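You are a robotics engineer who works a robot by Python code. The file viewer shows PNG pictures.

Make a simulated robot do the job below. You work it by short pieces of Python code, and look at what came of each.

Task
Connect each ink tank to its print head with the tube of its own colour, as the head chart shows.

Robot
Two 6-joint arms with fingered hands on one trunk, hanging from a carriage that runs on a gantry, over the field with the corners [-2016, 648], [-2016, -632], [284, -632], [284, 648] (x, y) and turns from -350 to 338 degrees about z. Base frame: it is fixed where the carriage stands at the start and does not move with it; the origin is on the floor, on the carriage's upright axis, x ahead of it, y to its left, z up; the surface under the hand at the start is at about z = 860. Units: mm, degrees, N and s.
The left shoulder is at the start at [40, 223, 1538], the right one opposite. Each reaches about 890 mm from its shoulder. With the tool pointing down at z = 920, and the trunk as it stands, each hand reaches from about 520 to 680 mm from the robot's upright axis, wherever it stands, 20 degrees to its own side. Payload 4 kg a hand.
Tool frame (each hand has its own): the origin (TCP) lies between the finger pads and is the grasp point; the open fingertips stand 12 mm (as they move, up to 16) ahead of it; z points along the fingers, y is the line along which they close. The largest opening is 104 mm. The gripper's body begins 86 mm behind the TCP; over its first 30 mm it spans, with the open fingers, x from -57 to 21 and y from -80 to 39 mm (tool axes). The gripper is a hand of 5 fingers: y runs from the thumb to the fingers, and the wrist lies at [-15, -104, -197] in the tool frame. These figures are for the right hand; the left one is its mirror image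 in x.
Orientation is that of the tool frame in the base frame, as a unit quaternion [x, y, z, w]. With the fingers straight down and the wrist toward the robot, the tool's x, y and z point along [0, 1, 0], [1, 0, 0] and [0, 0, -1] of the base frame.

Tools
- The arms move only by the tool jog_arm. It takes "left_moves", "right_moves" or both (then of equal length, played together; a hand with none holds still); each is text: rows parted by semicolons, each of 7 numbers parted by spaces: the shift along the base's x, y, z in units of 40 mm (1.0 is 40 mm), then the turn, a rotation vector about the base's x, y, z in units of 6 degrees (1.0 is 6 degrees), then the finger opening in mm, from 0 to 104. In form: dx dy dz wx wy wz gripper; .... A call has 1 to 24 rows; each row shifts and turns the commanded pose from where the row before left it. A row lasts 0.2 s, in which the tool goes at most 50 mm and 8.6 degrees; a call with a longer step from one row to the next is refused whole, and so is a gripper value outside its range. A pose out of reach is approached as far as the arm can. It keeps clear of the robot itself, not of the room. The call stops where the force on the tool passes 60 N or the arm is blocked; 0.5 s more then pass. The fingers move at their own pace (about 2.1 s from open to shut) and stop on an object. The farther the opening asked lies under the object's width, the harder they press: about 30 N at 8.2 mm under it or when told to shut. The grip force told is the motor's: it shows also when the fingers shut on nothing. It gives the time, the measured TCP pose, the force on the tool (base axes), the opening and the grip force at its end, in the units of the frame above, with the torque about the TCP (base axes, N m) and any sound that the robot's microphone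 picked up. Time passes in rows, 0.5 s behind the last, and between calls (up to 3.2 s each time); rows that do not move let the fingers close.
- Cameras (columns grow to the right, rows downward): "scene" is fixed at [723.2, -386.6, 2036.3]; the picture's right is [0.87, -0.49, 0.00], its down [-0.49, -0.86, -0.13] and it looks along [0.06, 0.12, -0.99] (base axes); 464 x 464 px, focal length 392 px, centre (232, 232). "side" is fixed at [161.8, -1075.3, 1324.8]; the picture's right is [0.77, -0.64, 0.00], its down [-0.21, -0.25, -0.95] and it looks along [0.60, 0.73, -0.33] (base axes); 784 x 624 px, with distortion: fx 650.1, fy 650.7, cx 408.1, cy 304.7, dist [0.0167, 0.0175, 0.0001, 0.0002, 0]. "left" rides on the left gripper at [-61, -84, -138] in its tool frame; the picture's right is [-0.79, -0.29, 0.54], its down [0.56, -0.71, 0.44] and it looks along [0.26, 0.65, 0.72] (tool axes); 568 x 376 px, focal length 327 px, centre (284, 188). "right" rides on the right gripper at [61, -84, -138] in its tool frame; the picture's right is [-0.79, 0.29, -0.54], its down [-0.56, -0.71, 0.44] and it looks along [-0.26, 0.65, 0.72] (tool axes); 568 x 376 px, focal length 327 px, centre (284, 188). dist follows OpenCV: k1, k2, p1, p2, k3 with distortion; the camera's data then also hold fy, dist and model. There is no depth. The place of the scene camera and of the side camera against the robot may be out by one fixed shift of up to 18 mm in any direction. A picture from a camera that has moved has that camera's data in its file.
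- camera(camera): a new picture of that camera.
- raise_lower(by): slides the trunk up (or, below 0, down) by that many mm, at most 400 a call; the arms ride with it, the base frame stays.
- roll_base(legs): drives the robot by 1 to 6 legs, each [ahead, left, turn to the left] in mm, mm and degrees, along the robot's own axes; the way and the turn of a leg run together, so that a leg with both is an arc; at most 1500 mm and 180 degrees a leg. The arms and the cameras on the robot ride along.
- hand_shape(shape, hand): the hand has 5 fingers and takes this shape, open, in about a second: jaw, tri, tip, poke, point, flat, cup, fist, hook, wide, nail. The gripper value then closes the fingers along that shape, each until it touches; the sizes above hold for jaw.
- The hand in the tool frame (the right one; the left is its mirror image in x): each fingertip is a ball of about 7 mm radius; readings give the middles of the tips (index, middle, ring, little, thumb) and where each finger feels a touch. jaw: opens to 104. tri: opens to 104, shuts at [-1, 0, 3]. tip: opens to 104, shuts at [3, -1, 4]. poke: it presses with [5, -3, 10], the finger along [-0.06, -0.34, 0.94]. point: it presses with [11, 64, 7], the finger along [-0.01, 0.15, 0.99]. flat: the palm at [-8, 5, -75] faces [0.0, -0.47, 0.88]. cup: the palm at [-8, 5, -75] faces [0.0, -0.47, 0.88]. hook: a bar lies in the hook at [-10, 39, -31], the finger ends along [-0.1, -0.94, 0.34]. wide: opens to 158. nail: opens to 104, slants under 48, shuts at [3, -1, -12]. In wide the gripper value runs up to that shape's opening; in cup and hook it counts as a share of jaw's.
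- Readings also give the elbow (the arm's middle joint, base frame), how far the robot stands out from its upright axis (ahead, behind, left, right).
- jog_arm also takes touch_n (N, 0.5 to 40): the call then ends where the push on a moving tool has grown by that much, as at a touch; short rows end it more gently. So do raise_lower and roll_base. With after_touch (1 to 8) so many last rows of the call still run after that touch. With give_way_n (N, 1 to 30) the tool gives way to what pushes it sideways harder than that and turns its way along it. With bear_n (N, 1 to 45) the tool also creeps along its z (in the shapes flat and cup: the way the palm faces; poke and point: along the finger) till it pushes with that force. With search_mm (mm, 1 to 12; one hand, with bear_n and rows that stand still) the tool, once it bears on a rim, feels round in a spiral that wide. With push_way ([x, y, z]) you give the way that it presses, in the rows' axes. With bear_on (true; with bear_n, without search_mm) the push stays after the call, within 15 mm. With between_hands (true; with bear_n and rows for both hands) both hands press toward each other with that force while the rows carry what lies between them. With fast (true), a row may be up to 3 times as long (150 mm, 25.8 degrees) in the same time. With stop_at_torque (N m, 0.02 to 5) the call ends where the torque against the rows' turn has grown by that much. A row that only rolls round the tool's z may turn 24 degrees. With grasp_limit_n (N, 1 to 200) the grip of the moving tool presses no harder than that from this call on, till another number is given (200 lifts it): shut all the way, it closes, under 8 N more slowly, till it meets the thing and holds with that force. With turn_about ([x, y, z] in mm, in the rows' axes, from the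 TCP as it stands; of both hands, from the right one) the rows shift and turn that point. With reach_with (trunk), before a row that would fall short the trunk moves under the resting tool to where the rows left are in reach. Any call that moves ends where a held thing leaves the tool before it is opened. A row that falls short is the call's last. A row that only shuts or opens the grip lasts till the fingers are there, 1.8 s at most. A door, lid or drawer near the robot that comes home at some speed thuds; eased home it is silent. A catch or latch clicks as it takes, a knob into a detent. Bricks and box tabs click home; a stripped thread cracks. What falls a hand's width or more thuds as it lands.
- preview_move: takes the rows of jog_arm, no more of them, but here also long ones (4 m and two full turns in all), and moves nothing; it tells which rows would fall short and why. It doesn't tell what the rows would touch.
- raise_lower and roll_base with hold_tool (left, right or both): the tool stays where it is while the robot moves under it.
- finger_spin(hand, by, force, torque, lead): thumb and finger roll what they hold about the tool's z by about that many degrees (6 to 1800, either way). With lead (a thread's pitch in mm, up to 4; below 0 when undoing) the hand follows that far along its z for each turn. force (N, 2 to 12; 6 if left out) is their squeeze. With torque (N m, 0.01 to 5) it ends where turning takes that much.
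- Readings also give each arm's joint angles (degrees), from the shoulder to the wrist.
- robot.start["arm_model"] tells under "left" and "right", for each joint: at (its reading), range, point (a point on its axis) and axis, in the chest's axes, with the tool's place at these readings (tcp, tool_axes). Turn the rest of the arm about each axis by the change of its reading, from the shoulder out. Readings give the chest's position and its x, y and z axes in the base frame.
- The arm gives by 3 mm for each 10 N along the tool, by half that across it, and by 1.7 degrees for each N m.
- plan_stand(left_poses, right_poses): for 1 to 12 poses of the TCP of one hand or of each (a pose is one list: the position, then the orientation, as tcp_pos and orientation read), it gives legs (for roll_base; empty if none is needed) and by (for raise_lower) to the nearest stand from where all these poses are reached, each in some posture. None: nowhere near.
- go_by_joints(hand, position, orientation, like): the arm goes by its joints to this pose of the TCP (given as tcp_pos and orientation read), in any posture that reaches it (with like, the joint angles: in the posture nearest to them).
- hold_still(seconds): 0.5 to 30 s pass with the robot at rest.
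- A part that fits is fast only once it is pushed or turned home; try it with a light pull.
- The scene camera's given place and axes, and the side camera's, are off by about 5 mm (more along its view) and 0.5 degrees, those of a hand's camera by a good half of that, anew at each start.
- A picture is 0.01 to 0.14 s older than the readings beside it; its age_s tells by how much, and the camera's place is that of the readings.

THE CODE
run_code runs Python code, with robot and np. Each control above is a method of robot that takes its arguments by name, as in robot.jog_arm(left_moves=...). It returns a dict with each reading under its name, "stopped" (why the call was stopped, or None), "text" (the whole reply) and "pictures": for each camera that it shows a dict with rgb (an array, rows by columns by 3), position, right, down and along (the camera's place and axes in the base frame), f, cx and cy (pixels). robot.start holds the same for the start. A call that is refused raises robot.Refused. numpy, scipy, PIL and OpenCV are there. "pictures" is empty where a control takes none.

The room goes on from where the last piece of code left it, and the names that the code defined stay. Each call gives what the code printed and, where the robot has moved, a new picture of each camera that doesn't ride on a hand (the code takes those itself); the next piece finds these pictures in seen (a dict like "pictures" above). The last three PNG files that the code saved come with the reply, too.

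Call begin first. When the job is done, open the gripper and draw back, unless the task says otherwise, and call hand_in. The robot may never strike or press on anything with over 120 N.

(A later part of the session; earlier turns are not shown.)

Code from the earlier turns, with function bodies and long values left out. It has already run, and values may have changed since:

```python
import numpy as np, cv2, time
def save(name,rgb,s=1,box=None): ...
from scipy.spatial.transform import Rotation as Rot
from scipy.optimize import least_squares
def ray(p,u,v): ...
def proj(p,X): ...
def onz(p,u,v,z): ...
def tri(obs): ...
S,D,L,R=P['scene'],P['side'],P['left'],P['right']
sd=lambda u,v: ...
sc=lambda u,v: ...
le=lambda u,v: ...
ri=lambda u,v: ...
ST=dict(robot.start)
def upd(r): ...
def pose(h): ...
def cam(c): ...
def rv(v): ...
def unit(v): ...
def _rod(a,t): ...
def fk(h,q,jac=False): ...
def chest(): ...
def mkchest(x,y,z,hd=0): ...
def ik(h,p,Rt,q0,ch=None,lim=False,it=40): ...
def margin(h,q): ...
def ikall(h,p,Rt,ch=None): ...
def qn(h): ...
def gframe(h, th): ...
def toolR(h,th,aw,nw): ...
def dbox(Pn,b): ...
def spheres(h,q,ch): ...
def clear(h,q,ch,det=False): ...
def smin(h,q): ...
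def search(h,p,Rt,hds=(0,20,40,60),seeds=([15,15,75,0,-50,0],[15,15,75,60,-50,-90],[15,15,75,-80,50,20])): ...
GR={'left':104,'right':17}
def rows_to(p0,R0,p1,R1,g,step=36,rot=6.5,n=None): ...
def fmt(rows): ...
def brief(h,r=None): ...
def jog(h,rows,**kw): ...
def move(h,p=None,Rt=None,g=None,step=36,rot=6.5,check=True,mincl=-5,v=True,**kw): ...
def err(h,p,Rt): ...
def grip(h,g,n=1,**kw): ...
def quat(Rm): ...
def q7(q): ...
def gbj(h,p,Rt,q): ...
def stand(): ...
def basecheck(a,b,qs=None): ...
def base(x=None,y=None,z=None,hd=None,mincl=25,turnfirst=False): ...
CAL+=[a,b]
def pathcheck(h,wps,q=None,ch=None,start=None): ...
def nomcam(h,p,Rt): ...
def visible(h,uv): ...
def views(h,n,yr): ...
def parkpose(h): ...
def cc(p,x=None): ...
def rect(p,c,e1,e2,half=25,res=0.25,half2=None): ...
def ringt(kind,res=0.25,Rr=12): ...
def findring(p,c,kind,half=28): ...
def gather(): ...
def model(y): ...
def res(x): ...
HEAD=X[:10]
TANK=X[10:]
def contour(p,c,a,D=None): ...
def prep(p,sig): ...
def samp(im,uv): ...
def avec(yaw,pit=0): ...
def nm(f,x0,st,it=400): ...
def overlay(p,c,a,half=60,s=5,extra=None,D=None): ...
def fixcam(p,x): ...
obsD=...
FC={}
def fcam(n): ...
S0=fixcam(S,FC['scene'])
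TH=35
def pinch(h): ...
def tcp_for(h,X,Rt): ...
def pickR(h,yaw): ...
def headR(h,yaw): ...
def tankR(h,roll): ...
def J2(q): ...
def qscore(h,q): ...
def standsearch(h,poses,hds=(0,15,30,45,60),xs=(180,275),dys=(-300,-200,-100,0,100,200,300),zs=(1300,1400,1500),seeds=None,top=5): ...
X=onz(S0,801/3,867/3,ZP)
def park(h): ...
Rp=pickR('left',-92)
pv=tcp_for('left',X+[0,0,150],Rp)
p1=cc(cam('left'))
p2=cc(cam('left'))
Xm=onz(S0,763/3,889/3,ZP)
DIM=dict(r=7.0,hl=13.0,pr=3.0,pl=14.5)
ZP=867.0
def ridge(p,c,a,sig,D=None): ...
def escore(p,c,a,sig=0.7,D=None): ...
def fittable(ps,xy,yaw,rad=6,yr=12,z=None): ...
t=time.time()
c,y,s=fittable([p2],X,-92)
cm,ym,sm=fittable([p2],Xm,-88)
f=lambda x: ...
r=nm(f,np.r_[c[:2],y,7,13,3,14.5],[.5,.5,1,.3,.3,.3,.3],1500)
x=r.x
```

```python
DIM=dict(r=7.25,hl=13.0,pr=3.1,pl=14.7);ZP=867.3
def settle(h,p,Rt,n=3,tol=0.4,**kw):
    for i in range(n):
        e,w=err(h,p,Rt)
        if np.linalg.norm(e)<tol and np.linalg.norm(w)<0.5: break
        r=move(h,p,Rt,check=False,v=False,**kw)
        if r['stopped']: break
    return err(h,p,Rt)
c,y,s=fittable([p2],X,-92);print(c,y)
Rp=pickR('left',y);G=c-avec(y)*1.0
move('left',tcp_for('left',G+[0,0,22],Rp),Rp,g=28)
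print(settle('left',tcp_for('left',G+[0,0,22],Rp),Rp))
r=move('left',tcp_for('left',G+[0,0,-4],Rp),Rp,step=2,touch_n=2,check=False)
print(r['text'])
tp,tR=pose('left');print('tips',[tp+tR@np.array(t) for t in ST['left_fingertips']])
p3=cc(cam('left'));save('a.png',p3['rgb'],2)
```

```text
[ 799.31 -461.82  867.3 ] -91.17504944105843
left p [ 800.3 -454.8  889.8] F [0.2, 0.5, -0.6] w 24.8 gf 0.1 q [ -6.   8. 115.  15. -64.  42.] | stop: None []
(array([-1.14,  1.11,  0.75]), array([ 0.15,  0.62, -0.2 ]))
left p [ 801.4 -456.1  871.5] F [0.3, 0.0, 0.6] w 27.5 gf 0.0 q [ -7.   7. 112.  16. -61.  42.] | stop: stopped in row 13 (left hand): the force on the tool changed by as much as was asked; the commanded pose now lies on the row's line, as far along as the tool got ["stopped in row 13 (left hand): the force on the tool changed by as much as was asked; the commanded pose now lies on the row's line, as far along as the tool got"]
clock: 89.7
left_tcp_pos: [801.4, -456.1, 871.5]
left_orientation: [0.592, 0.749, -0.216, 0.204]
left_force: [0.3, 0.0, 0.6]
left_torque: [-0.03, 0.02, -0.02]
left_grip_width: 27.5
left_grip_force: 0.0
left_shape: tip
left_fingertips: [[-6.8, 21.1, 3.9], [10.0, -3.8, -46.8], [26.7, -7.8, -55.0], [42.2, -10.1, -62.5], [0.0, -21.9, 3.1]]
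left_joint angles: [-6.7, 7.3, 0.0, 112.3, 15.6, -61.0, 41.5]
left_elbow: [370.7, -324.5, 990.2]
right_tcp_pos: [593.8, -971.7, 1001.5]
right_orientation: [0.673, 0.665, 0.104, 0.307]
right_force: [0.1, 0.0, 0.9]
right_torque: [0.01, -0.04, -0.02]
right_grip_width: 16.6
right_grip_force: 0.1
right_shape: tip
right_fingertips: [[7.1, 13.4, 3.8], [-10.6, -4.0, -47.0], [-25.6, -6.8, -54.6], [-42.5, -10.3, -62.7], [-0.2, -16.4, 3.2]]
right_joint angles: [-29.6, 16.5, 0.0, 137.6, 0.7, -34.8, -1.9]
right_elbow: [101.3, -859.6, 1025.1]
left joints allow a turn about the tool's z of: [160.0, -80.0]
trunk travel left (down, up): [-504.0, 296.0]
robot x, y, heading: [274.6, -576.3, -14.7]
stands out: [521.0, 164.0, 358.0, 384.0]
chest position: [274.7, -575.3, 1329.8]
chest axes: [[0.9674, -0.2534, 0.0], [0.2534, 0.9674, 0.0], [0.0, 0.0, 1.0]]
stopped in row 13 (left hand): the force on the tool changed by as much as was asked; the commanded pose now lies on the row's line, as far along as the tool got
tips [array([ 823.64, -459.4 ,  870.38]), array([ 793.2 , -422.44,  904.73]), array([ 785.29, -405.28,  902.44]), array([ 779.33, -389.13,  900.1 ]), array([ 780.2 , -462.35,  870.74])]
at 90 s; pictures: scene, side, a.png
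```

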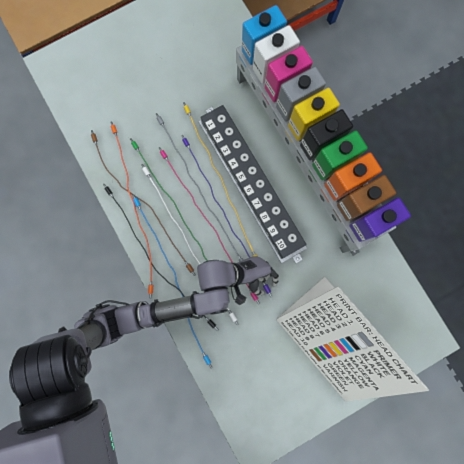

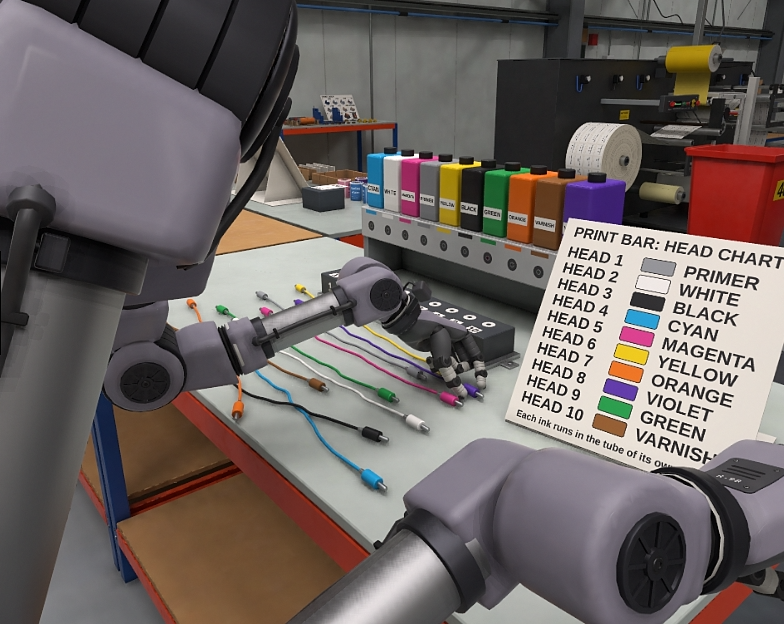

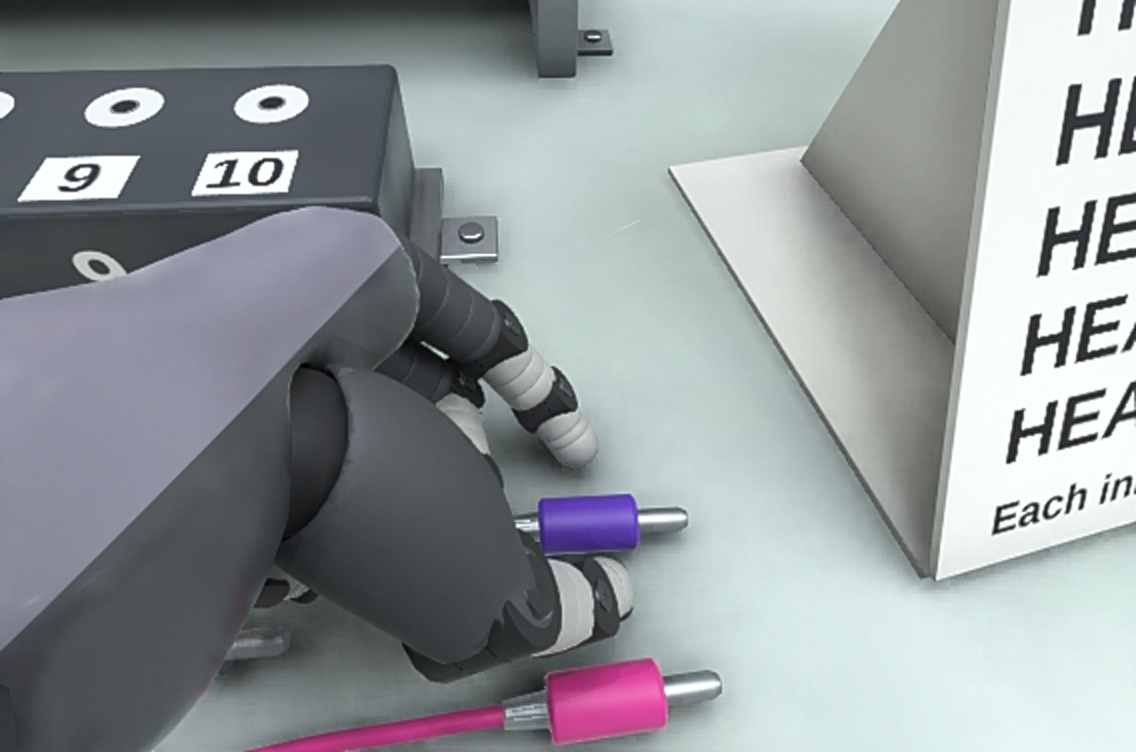

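```python
def rel(h,d=(0,0,0),w=(0,0,0),n=1,still=0,g=None,v=True,**kw):
    if g is not None: GR[h]=g
    rows=[np.r_[np.array(d,float)/40/n,np.array(w,float)/6/n,GR[h]]]*n+[np.r_[np.zeros(6),GR[h]]]*still
    r=jog(h,rows,**kw)
    if v or r['stopped']: brief(h,r)
    return r
def tips(h):
    tp,tR=pose(h);return np.array([tp+tR@np.array(t) for t in ST[h+'_fingertips']])
rel('left',(-1.5,0,0),still=4)
for i in range(6):
    r=rel('left',(0,0,-1),still=5);print(tips('left')[[0,4]].ravel(),r['left_torque'])
    if r['left_mean force'][2]>2.5: break
print([l for l in r['text'].split('\n') if l.startswith('left')])
```

```text
left p [ 797.  -456.2  870. ] F [-0.27, 0.19, 0.02] w 27.5 gf 0.1 q [ -7.   7. 113.  15. -61.  42.] | stop: None []
left p [ 797.2 -455.9  869.7] F [-0.16, 0.35, 1.91] w 27.6 gf 0.0 q [ -7.   7. 113.  16. -61.  42.] | stop: None ['left_touch: [-, -, -, -, [4.5, -23.7, 12.3]]']
[ 819.44 -459.2   868.58  776.   -462.15  868.94] [-0.02, 0.01, 0.02]
left p [ 798.2 -455.9  869.7] F [-0.69, 0.32, 4.75] w 29.6 gf 0.0 q [ -7.   7. 113.  16. -61.  42.] | stop: None ['left_touch: [-, -, -, -, [4.3, -24.0, 10.7]]']
[ 819.15 -460.45  869.64  776.16 -462.4   869.27] [-0.01, 0.12, 0.0]
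['left_tcp_pos: [798.2, -455.9, 869.7]', 'left_orientation: [0.592, 0.749, -0.216, 0.205]', 'left_force: [-0.6, -0.4, 5.0]', 'left_mean force: [-0.69, 0.32, 4.75]', 'left_torque: [-0.01, 0.12, 0.0]', 'left_grip_width: 29.6', 'left_grip_force: 0.0', 'left_shape: tip', 'left_fingertips: [[-8.1, 19.5, 3.7], [10.0, -3.8, -46.8], [26.7, -7.8, -55.0], [42.2, -10.1, -62.5], [-0.2, -22.8, 2.9]]', 'left_touch: [-, -, -, -, [4.3, -24.0, 10.7]]', 'left_joint angles: [-7.2, 7.3, 0.0, 112.6, 15.6, -60.8, 41.6]', 'left_elbow: [370.7, -319.9, 990.8]', "left joints allow a turn about the tool's z of: [160.0, -80.0]"]
at 94 s; pictures: scene, side
```

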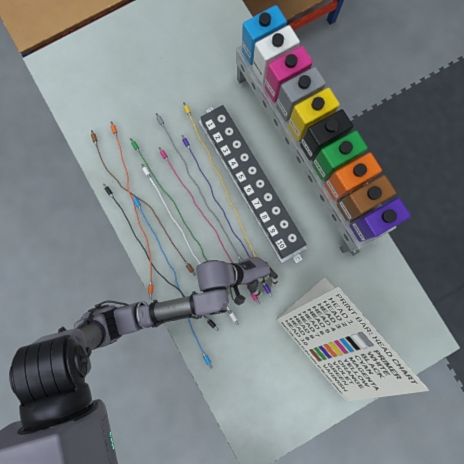

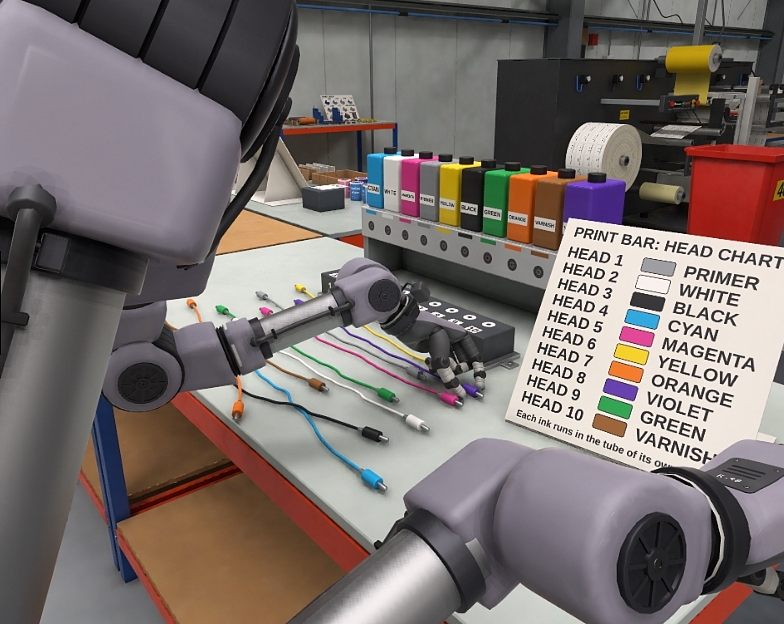

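```python
rel('left',(0.7,0,1.2),still=3)
print(tips('left')[[0,4]].ravel())
r=grip('left',0,n=1,grasp_limit_n=15)
r=rel('left',still=4)
print(tips('left')[[0,4]].ravel(),ST['left_fingertips'])
p3=cc(cam('left'))
r=rel('left',(0,0,24),n=4,still=3)
print(tips('left')[[0,4]].ravel(),ST['left_fingertips'])
p4=cc(cam('left'))
save('a.png',np.hstack([p3['rgb'][190:330,220:380],p4['rgb'][190:330,220:380]]),5)
```

```text
left p [ 798.4 -456.3  871.2] F [-0.41, -1.07, 4.63] w 27.4 gf 0.0 q [ -7.   7. 113.  16. -61.  42.] | stop: None ['left_touch: [-, -, -, -, [6.3, -24.2, 12.0]]']
[ 819.35 -460.85  871.14  776.5  -463.08  870.49]
left p [ 798.4 -456.6  871.5] F [-1.49, -0.48, 4.62] w 9.3 gf 15.5 q [ -7.   7. 113.  16. -61.  42.] | stop: None ['left_touch: [[-5.1, 4.7, 5.0], -, -, -, [1.2, -10.6, 5.9]]']
left p [ 798.5 -456.6  871.5] F [-1.12, -1.54, 4.85] w 8.9 gf 14.4 q [ -7.   7. 113.  16. -61.  42.] | stop: None ['left_touch: [[-5.1, 5.8, 4.0], -, -, -, [1.0, -11.3, 6.1]]']
[ 808.92 -461.44  869.89  785.12 -461.3   870.13] [[-5.2, 9.3, 4.6], [9.6, -2.3, -57.7], [27.2, -4.9, -65.4], [42.9, -7.6, -69.7], [-0.1, -13.9, 3.1]]
left p [ 799.4 -454.9  894.9] F [-0.31, -0.21, 0.02] w 9.4 gf 6.5 q [ -6.   8. 116.  16. -65.  43.] | stop: None ['left_touch: [[-5.5, 4.9, 3.8], -, -, -, [-2.1, -9.4, 4.0]]']
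[ 810.49 -460.48  894.69  785.98 -459.77  893.75] [[-6.7, 9.7, 3.9], [10.0, -2.1, -59.3], [27.4, -3.2, -66.4], [42.6, -7.6, -71.3], [-0.4, -14.0, 3.0]]
at 99 s; pictures: scene, side, a.png
```

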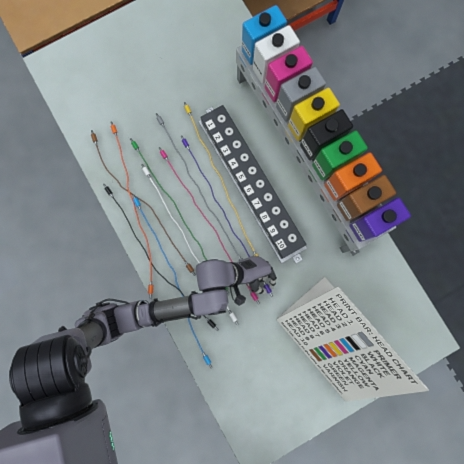

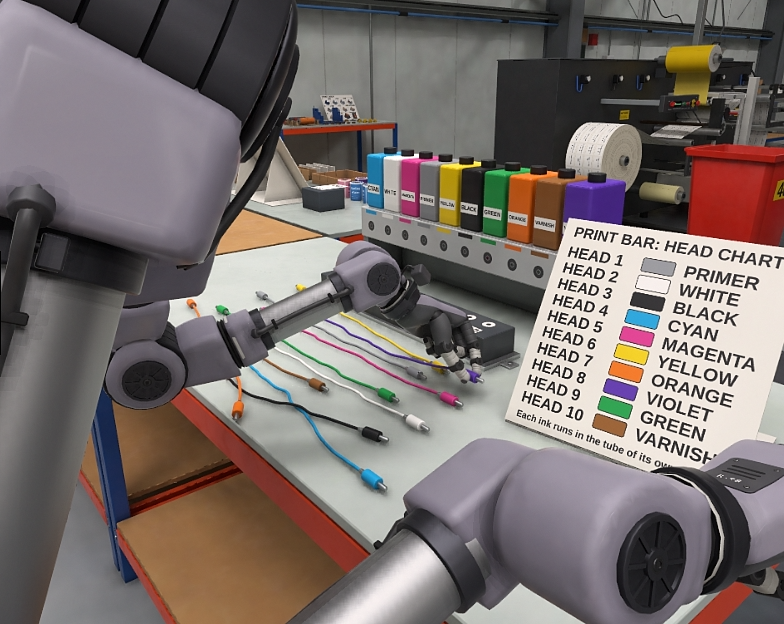

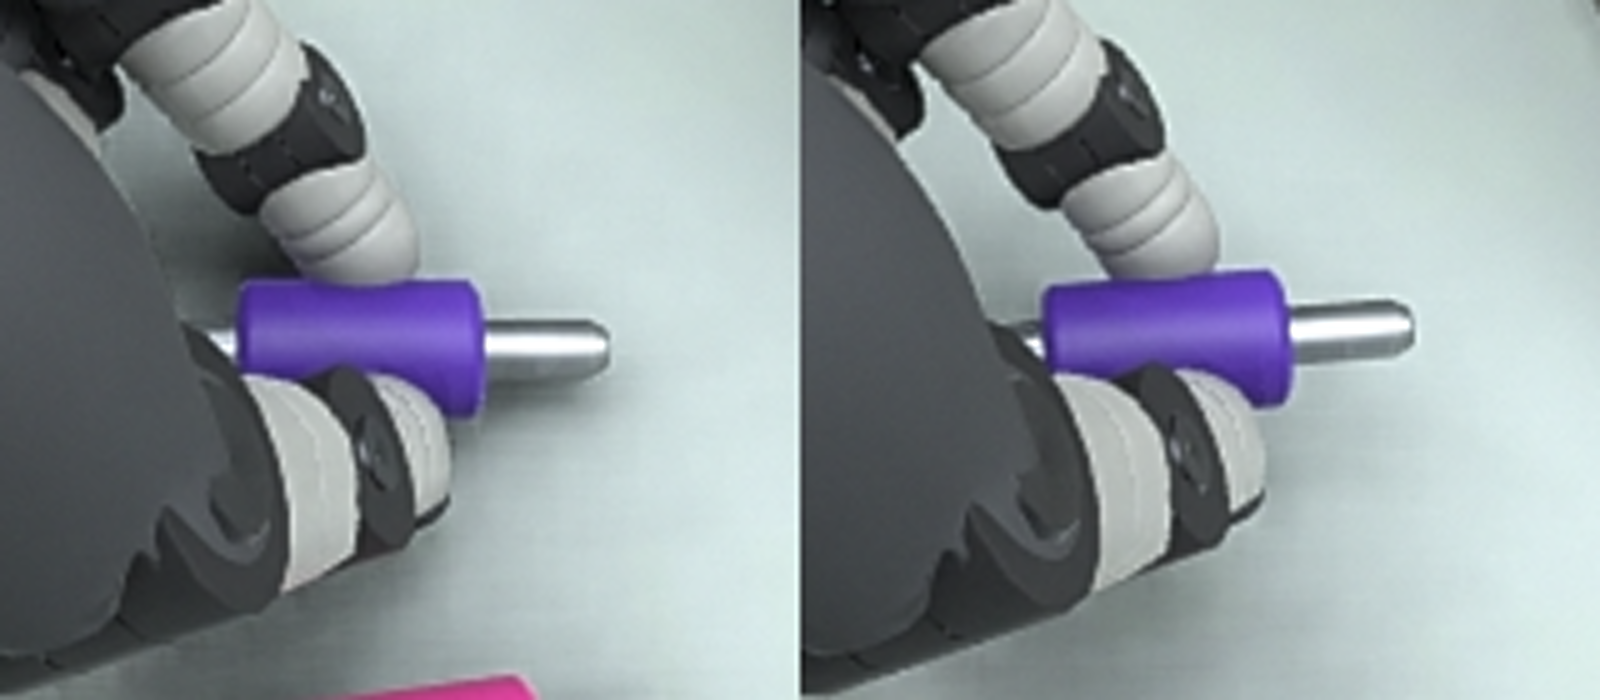

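```python
r=rel('left',(0,15,70),n=5,still=2)
r=rel('left',(10,60,50),n=5,still=3)
print(ST['left_fingertips'])
p5=cc(cam('left'))
save('a.png',np.hstack([p4['rgb'][190:330,220:380],p5['rgb'][190:330,220:380]]),5)
save('b.png',cam('side')['rgb'],4,(250,170,540,440))
```

```text
left p [ 798.6 -441.4  963.2] F [0.33, 0.55, 0.04] w 9.4 gf 6.3 q [ -4.  14. 126.  19. -76.  50.] | stop: None ['left_touch: [[-5.4, 5.3, 4.2], -, -, -, [-3.1, -9.3, 4.2]]']
left p [ 809.  -380.5 1013.5] F [0.22, 0.2, 0.03] w 9.6 gf 6.8 q [ -8.  42. 130.  34. -68.  67.] | stop: None ['left_touch: [[-5.3, 4.5, 4.0], -, -, -, [-0.9, -8.0, 3.7]]']
[[-6.7, 9.7, 3.9], [10.0, -2.1, -59.3], [27.4, -3.2, -66.4], [42.6, -7.6, -71.3], [0.7, -14.1, 2.7]]
at 103 s; pictures: scene, side, a.png, b.png
```

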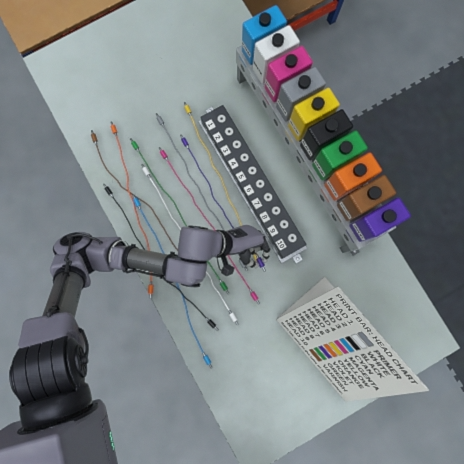

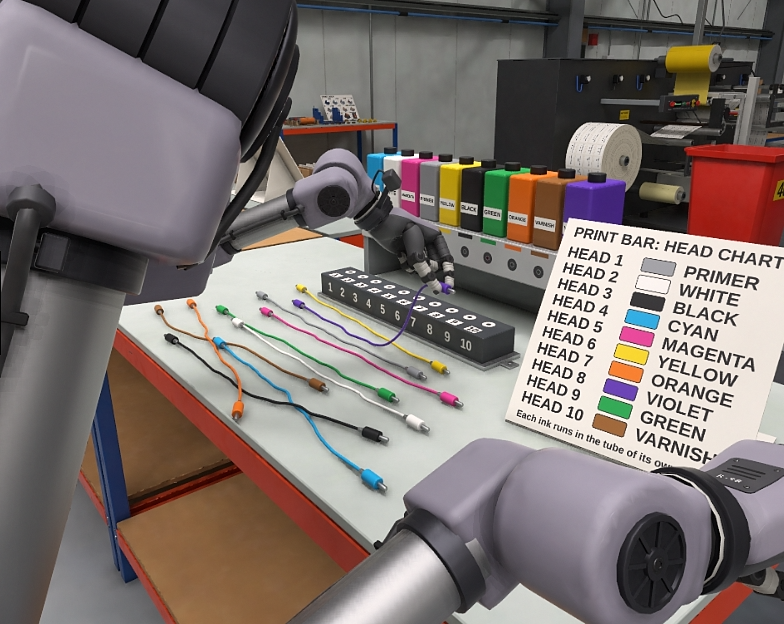

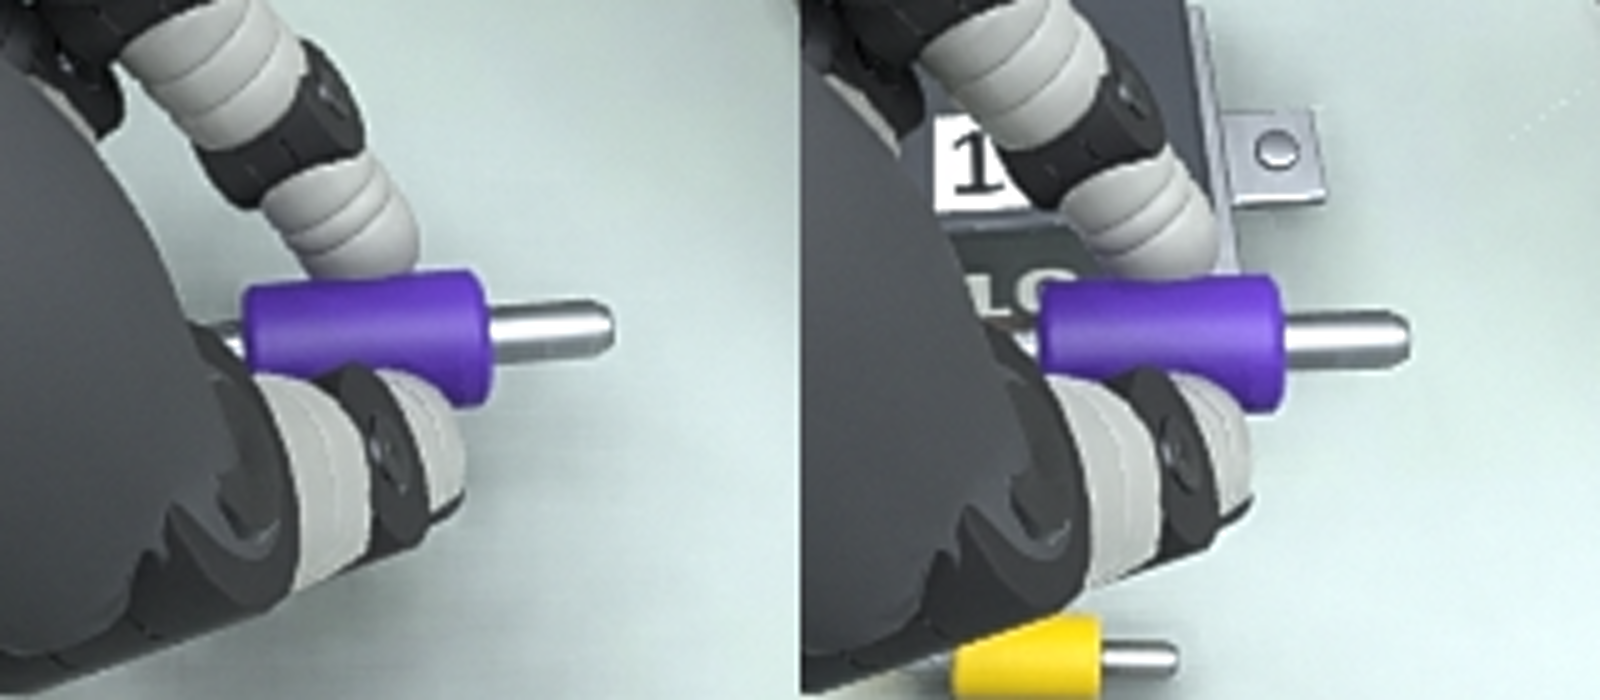

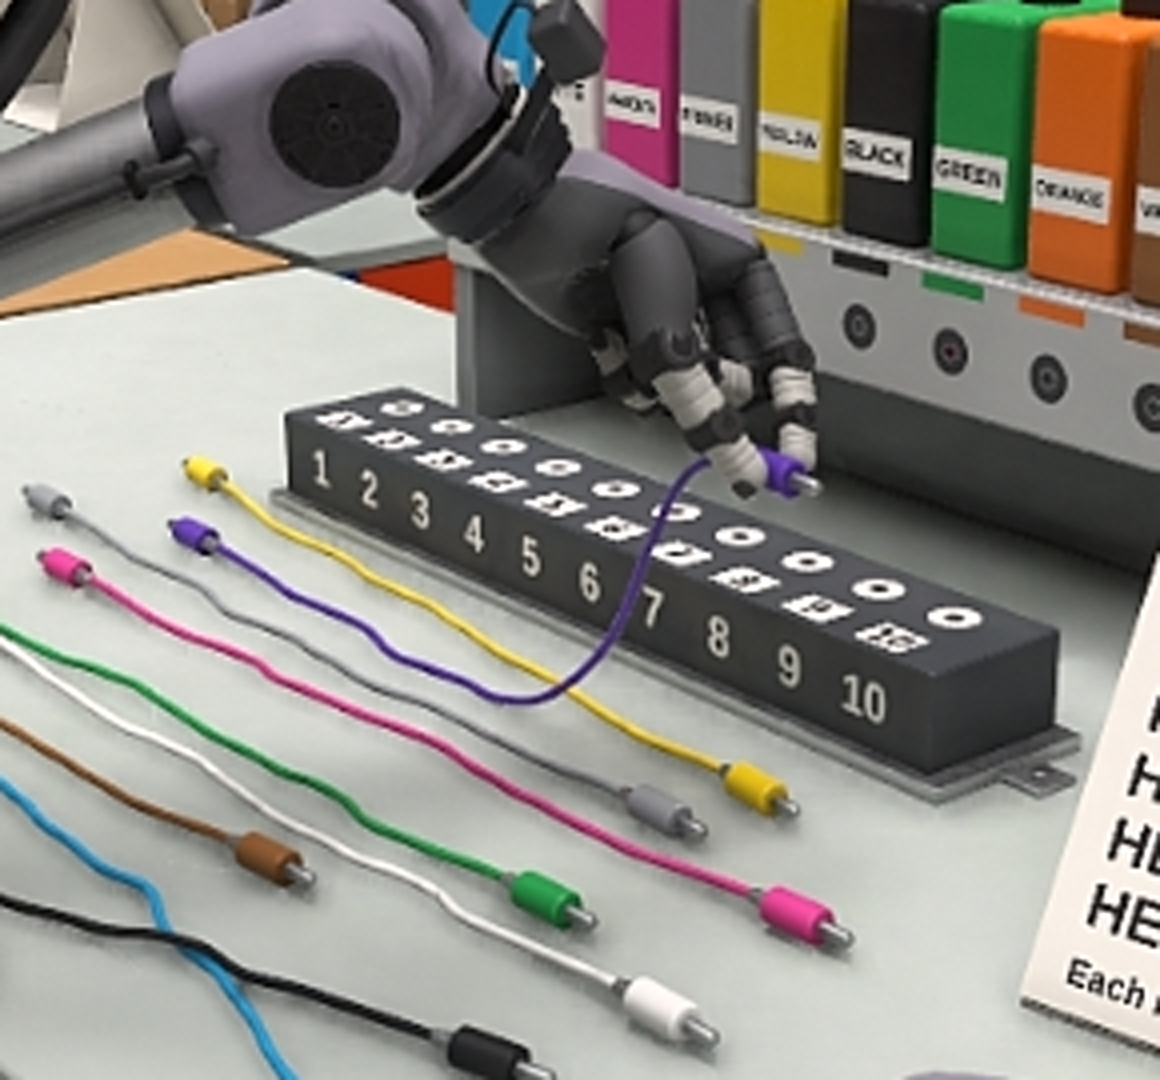

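```python
def mkmask(h):
    m=np.ones((376,568),np.float32)
    th=np.array([[0,150],[230,190],[252,228],[259,251],[270,262.5],[287,261.5],[301,264],[310,272],[314,285],[300,376],[0,376]],float)
    ix=np.array([[270,225],[278,249],[304,249],[306,230],[290,200]],float)
    for pl in(th,ix):
        q=pl.copy()
        if h=='right': q[:,0]=568-q[:,0]
        cv2.fillPoly(m,[np.round(q+MOFF[h]).astype(np.int32)],0)
    return m
MOFF={'left':np.array([0,0]),'right':np.array([0,0])}
def escore(p,c,a,sig=0.7,D=None):
    uv,n,w=contour(p,c,a,D);im=prep(p,sig);d=sig*1.1
    dv=samp(im,uv+n*d)-samp(im,uv-n*d);g=np.linalg.norm(dv,axis=1)
    t=np.c_[-n[:,1],n[:,0]];g2=np.linalg.norm(samp(im,uv+t*d)-samp(im,uv-t*d),axis=1)
    if p.get('light',True): g[24:53]=np.maximum(dv[24:53].sum(1)/1.73,0)
    g=np.maximum(g-0.7*g2,0)
    if 'mask' in p: w=w*samp(p['mask'][...,None],uv)[:,0]
    return (w*g/(g+70)).sum()/60+p.get('rw',0.25)*ridge(p,c,a,sig,D)
# exact tool pose from the camera's reported pose (the quaternion has only 3 digits)
MOUNT={}
for h in('left','right'):
    Ms=[p['tR'].T@np.c_[p['right'],p['down'],p['along']] for p in CAL if p['hand']==h]
    ts=[p['tR'].T@(p['position']-p['tp']) for p in CAL if p['hand']==h]
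    MOUNT[h]=(Rot.from_matrix(Ms).mean().as_matrix(),np.mean(ts,0));print(h,np.mean(ts,0),np.std(ts,0))
def handfit(p,h,c0=None,a0=None,pw=1.0,others=(),coarse=True):
    a_,n_=gframe(h,TH);b_=np.cross(n_,a_);B=np.c_[a_,b_,n_]
    c0=pinch(h)+n_*2 if c0 is None else c0;a0=a_ if a0 is None else a0
    p['mask']=mkmask(h)
    def pos(x): return c0+B@x[:3],unit(a0+np.radians(x[3])*b_+np.radians(x[4])*n_)
    def f(x,sig=0.7):
        c,a=pos(x);cw,aw=p['tp']+p['tR']@c,p['tR']@a
        return -escore(p,cw,aw,sig)-sum(escore(o,cw,aw,sig) for o in others)+pw*0.002*((x[2]/2)**2+(x[4]/5)**2)
    C=[np.array([i,j,0,k,0.]) for i in np.arange(-6,6.1,1.5) for j in np.arange(-4,4.1,0.8) for k in np.arange(-15,15.1,3)] if coarse else [np.zeros(5)]
    sc_=[f(x,1.2) for x in C];best=None
    for i in np.argsort(sc_)[:4]:
        r=nm(f,C[i],[.7,.7,1.5,2,4],600);r=nm(f,r.x,[.3,.3,1,1,3],600)
        if best is None or r.fun<best.fun: best=r
    c,a=pos(best.x)
    d=B.T@(c-pinch(h));print(f'handfit c(a,b,n)={d} ang(b,n)={np.degrees(B.T@a)[1:]} tip={B.T@(c+a*27.7-pinch(h))} s={-best.fun:.3f}')
    return c,a
def W(p,c,a): return p['tp']+p['tR']@c,p['tR']@a
ims=[]
for p in(p3,p4,p5):
    c,a=handfit(p,'left',pw=0.2);print(W(p,c,a));ims.append(overlay(p,*W(p,c,a),50,6))
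save('a.png',np.hstack(ims))
```

```text
left [ -61.52  -83.51 -136.59] [0.59 0.93 0.92]
right [  61.78  -85.   -138.14] [0.56 0.67 0.94]
handfit c(a,b,n)=[-0.45 -2.95  7.1 ] ang(b,n)=[ 5.45 -3.56] tip=[27.07 -0.31  5.38] s=0.371
(array([ 801.31, -461.18,  863.88]), array([-0.12, -0.99,  0.07]))
handfit c(a,b,n)=[ 1.86 -2.62  5.49] ang(b,n)=[-0.31 -1.86] tip=[29.55 -2.77  4.59] s=0.475
(array([ 801.83, -461.77,  888.9 ]), array([-0.02, -1.  ,  0.04]))
handfit c(a,b,n)=[ 1.18 -4.    8.52] ang(b,n)=[ 5.46 -7.18] tip=[28.54 -1.36  5.04] s=0.488
(array([ 812.83, -386.73, 1004.46]), array([-0.12, -0.98,  0.13]))
at 103 s; pictures: a.png
```

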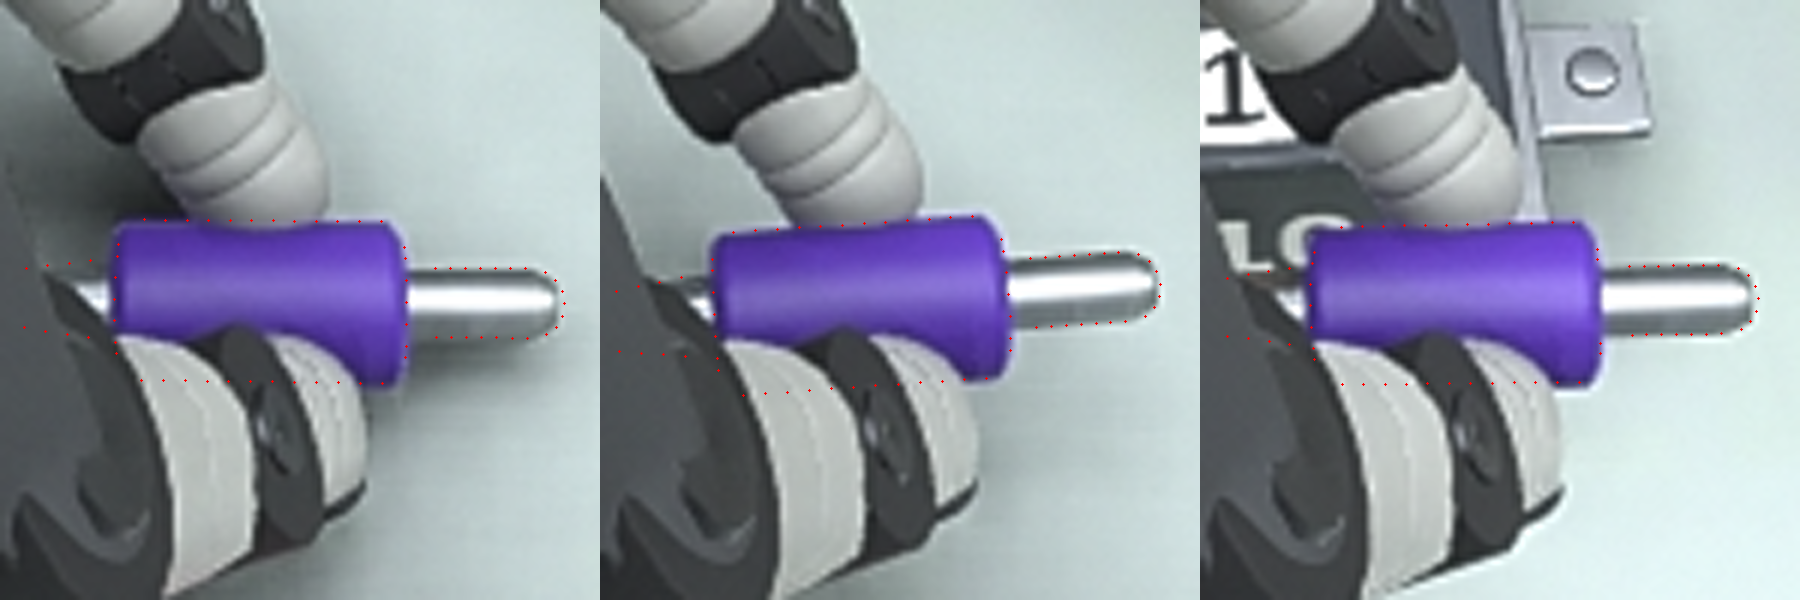

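```python
r=robot.camera(camera='left');print([k for k in r.keys()])
for p in(p3,p4,p5): print(p['tR'].T@(p['position']-p['tp']))
h='left';Rh=headR(h,-35)
pH=tcp_for(h,HEAD[7]+[0,0,27.7+40],Rh)
print(pathcheck(h,[(pH+[-90,0,20],Rh),(pH,Rh)]))
move(h,pH+[-90,0,20],Rh,step=20,rot=5)
move(h,pH,Rh,step=15)
rel(h,still=3)
p6=cc(cam(h));ps=fcam('side')
c,a=handfit(p6,h,pw=3);cw,aw=W(p6,c,a);print(cw,aw)
save('a.png',p6['rgb'],2);save('b.png',np.hstack([overlay(p6,cw,aw,60,6),overlay(ps,cw,aw,40,9,extra=HEAD)]))
```

```text
['stopped', 'text', 'taken', 'pictures']
[ -64.11  -85.24 -141.  ]
[ -66.02  -85.24 -139.37]
[ -65.53  -86.21 -140.62]
{'ok': True, 'm': 14, 'cl': 75, 'sm': 45, 'j2': 26, 'q': array([ -3.,  26., 106.,   1., -33., -29.])}
left p [ 842.5 -276.3 1007.9] F [-0.5, 0.2, -0.3] w 9.7 gf 6.9 q [-21.  34. 121. -14. -34.  -9.] | stop: None ['left_touch: [[-5.3, 5.5, 4.0], -, -, -, [-0.8, -9.6, 5.0]]']
left p [ 933.2 -279.3  987.4] F [0.0, -0.2, -0.1] w 9.7 gf 6.9 q [ -2.  26. 106.   1. -34. -30.] | stop: None ['left_touch: [[-5.4, 5.1, 3.4], -, -, -, [0.5, -9.2, 4.8]]']
left p [ 933.3 -279.4  987.7] F [0.11, 0.08, -0.43] w 9.7 gf 6.4 q [ -2.  26. 106.   1. -34. -30.] | stop: None ['left_touch: [[-5.2, 5.5, 4.1], -, -, -, [-1.0, -8.2, 4.9]]']
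handfit c(a,b,n)=[-0.29  2.22  2.26] ang(b,n)=[9.18 0.28] tip=[27.06  6.65  2.39] s=0.108
[ 934.33 -275.96  983.07] [-0.09  0.13 -0.99]
at 110 s; pictures: scene, side, a.png, b.png
```

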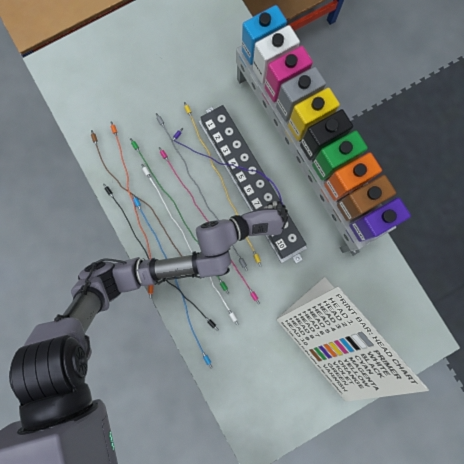

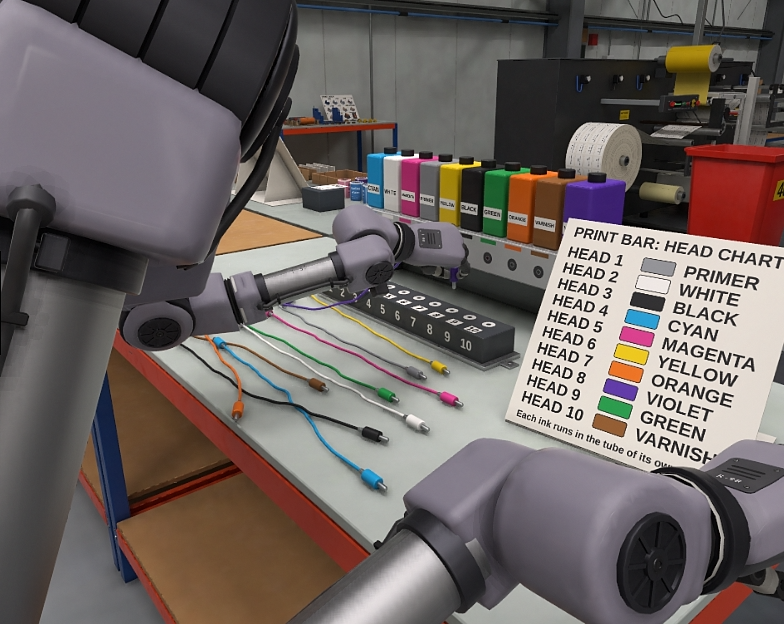

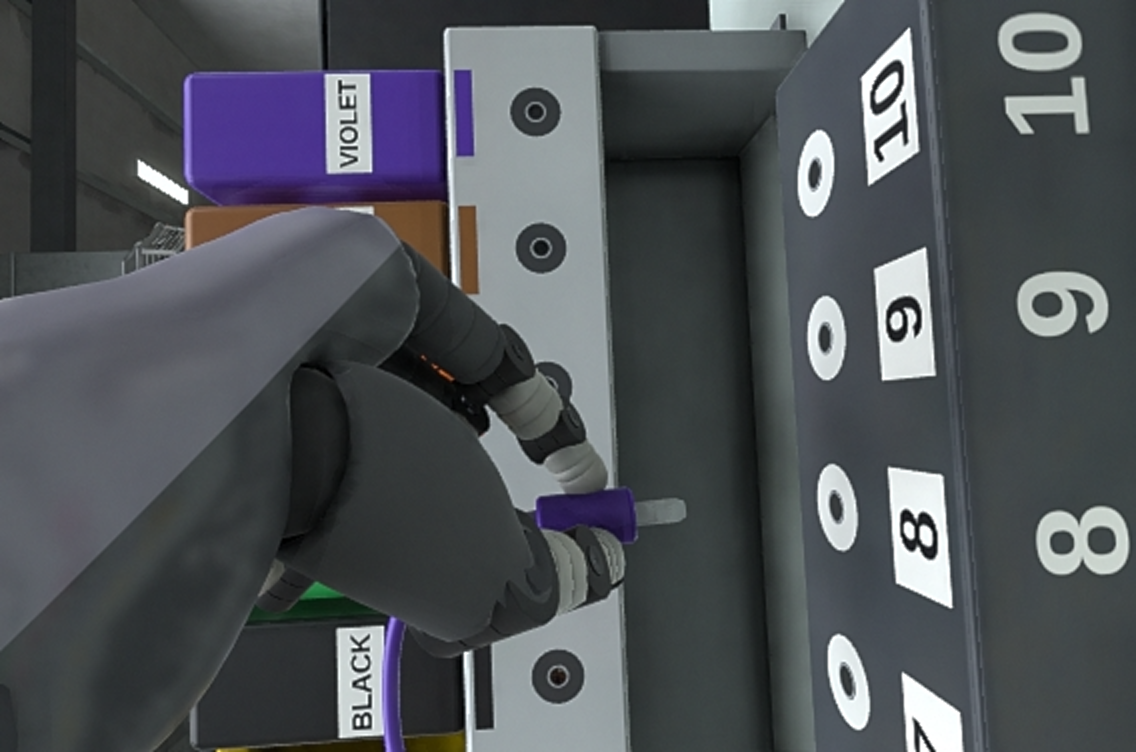

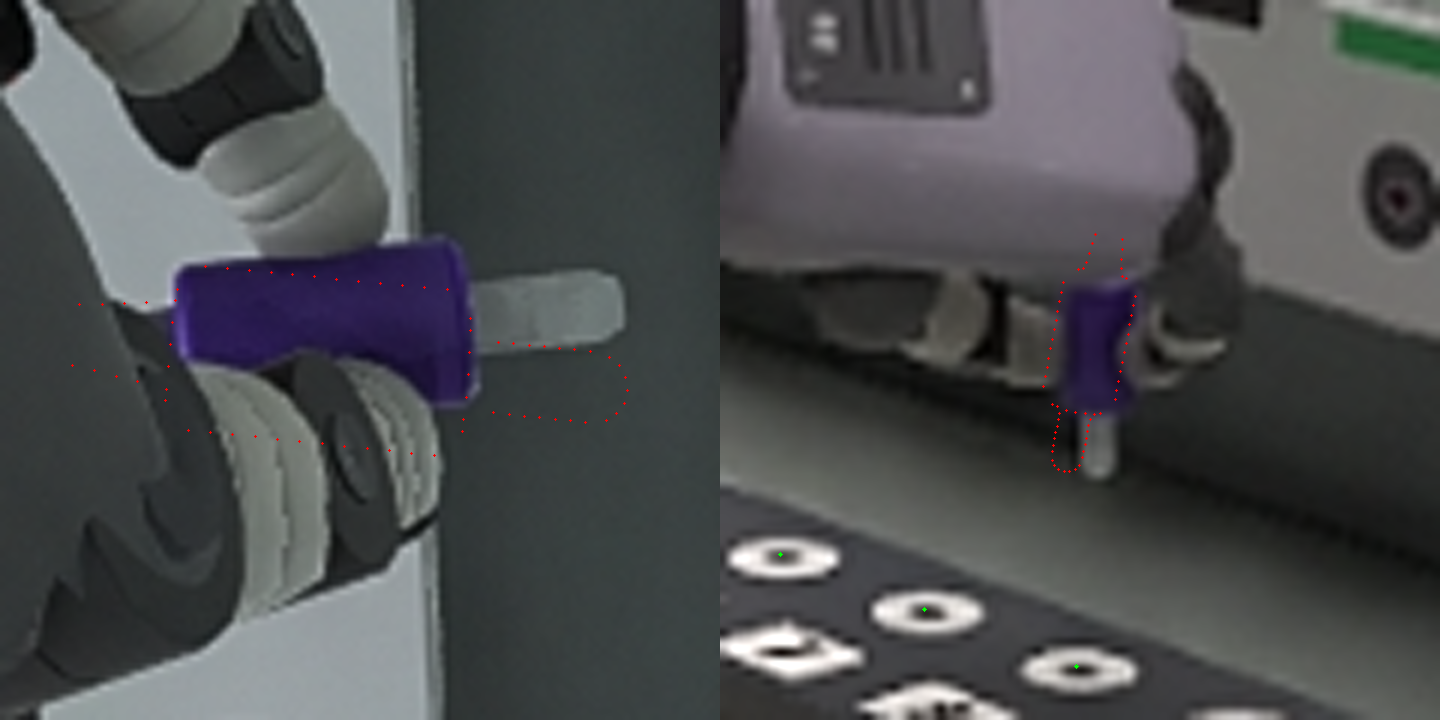

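```python
def escore(p,c,a,sig=0.7,D=None):
    uv,n,w=contour(p,c,a,D);im=prep(p,sig);d=sig*1.1
    dv=samp(im,uv+n*d)-samp(im,uv-n*d);g=np.linalg.norm(dv,axis=1)
    t=np.c_[-n[:,1],n[:,0]];g2=np.linalg.norm(samp(im,uv+t*d)-samp(im,uv-t*d),axis=1)
    sg=p.get('sgn',1)
    if sg:
        ii=np.r_[24:38,46:53];g[ii]=np.maximum(sg*dv[ii].sum(1)/1.73,0)
    g=np.maximum(g-0.7*g2,0)
    if 'mask' in p: w=w*samp(p['mask'][...,None],uv)[:,0]
    if 'nofer' in p: w[38:46]=0
    s=(w*g/(g+p.get('k',70))).sum()/60
    if sg==1: s+=0.25*ridge(p,c,a,sig,D)
    return s*p.get('wt',1)
def cam(c):
    r=robot.camera(camera=c);p=dict(r['pictures'][c])
    if c in('left','right'):
        M=np.c_[p['right'],p['down'],p['along']];u,_,vt=np.linalg.svd(M);M=u@vt
        p['tR']=M@MOUNT[c][0].T;p['tp']=p['position']-p['tR']@MOUNT[c][1];p['hand']=c
    return p
# refine side cam on rings of the start picture
D0=fixcam(D,FC['side']);ob=[]
for kind,Pts in(('h',HEAD),('t',TANK[:9])):
    for X_ in Pts:
        Xf,s=findring(D0,X_,kind,22)
        if s>0.6: ob.append((X_,proj(D0,Xf)))
print(len(ob))
rs=lambda x:np.r_[np.concatenate([proj(fixcam(D,x),X_)-u for X_,u in ob])/0.1,np.concatenate([proj(fixcam(D,x),np.array(X_))-(130+np.array(u)/3) for X_,u in obsD[7:]])/0.6,x/[12,12,12,.5,.5,.5]]
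s_=least_squares(rs,FC['side']);FC['side']=s_.x;print(s_.x,rs(s_.x)[:2*len(ob)]*.1)
p6=cc(cam(h));ps=fcam('side');print(p6['tp'],pose(h)[0],Rot.from_matrix(p6['tR']@pose(h)[1].T).as_rotvec(degrees=True))
p6['sgn']=-1;ps['sgn']=-1;ps['nofer']=1;ps['k']=50
c,a=handfit(p6,h,pw=1);print(W(p6,c,a))
c,a=handfit(p6,h,pw=0.3,others=[ps]);cw,aw=W(p6,c,a);print(cw,aw,cw+aw*27.7)
save('b.png',np.hstack([overlay(p6,cw,aw,60,6),overlay(ps,cw,aw,30,12,extra=HEAD)]))
save('a.png',fcam('scene')['rgb'],6,(130,80,330,280))
```

```text
19
[ 0.22 -7.82 -8.93 -0.22 -0.14  0.02] [-0.03 -0.1  -0.03  0.04 -0.02 -0.01  0.01 -0.01 -0.01 -0.06  0.   -0.02 -0.08 -0.04 -0.05 -0.05 -0.01 -0.04 -0.03 -0.06  0.05  0.   -0.07  0.07  0.03  0.04
  0.    0.    0.08  0.02 -0.03 -0.03  0.03  0.03  0.01  0.01  0.04  0.07]
[ 930.65 -279.98  988.03] [ 933.3 -279.4  987.7] [ 0.03  0.09 -0.02]
handfit c(a,b,n)=[ 0.59 -0.91  3.54] ang(b,n)=[-2.18 -0.91] tip=[28.26 -1.96  3.1 ] s=0.229
(array([ 934.51, -278.38,  982.53]), array([ 0.01, -0.04, -1.  ]))
handfit c(a,b,n)=[ 0.33 -0.9   3.5 ] ang(b,n)=[-0.95 -3.33] tip=[27.98 -1.36  1.89] s=0.562
[ 934.48 -278.39  982.79] [-0.04 -0.05 -1.  ] [ 933.37 -279.68  955.14]
at 110 s; pictures: b.png, a.png
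```

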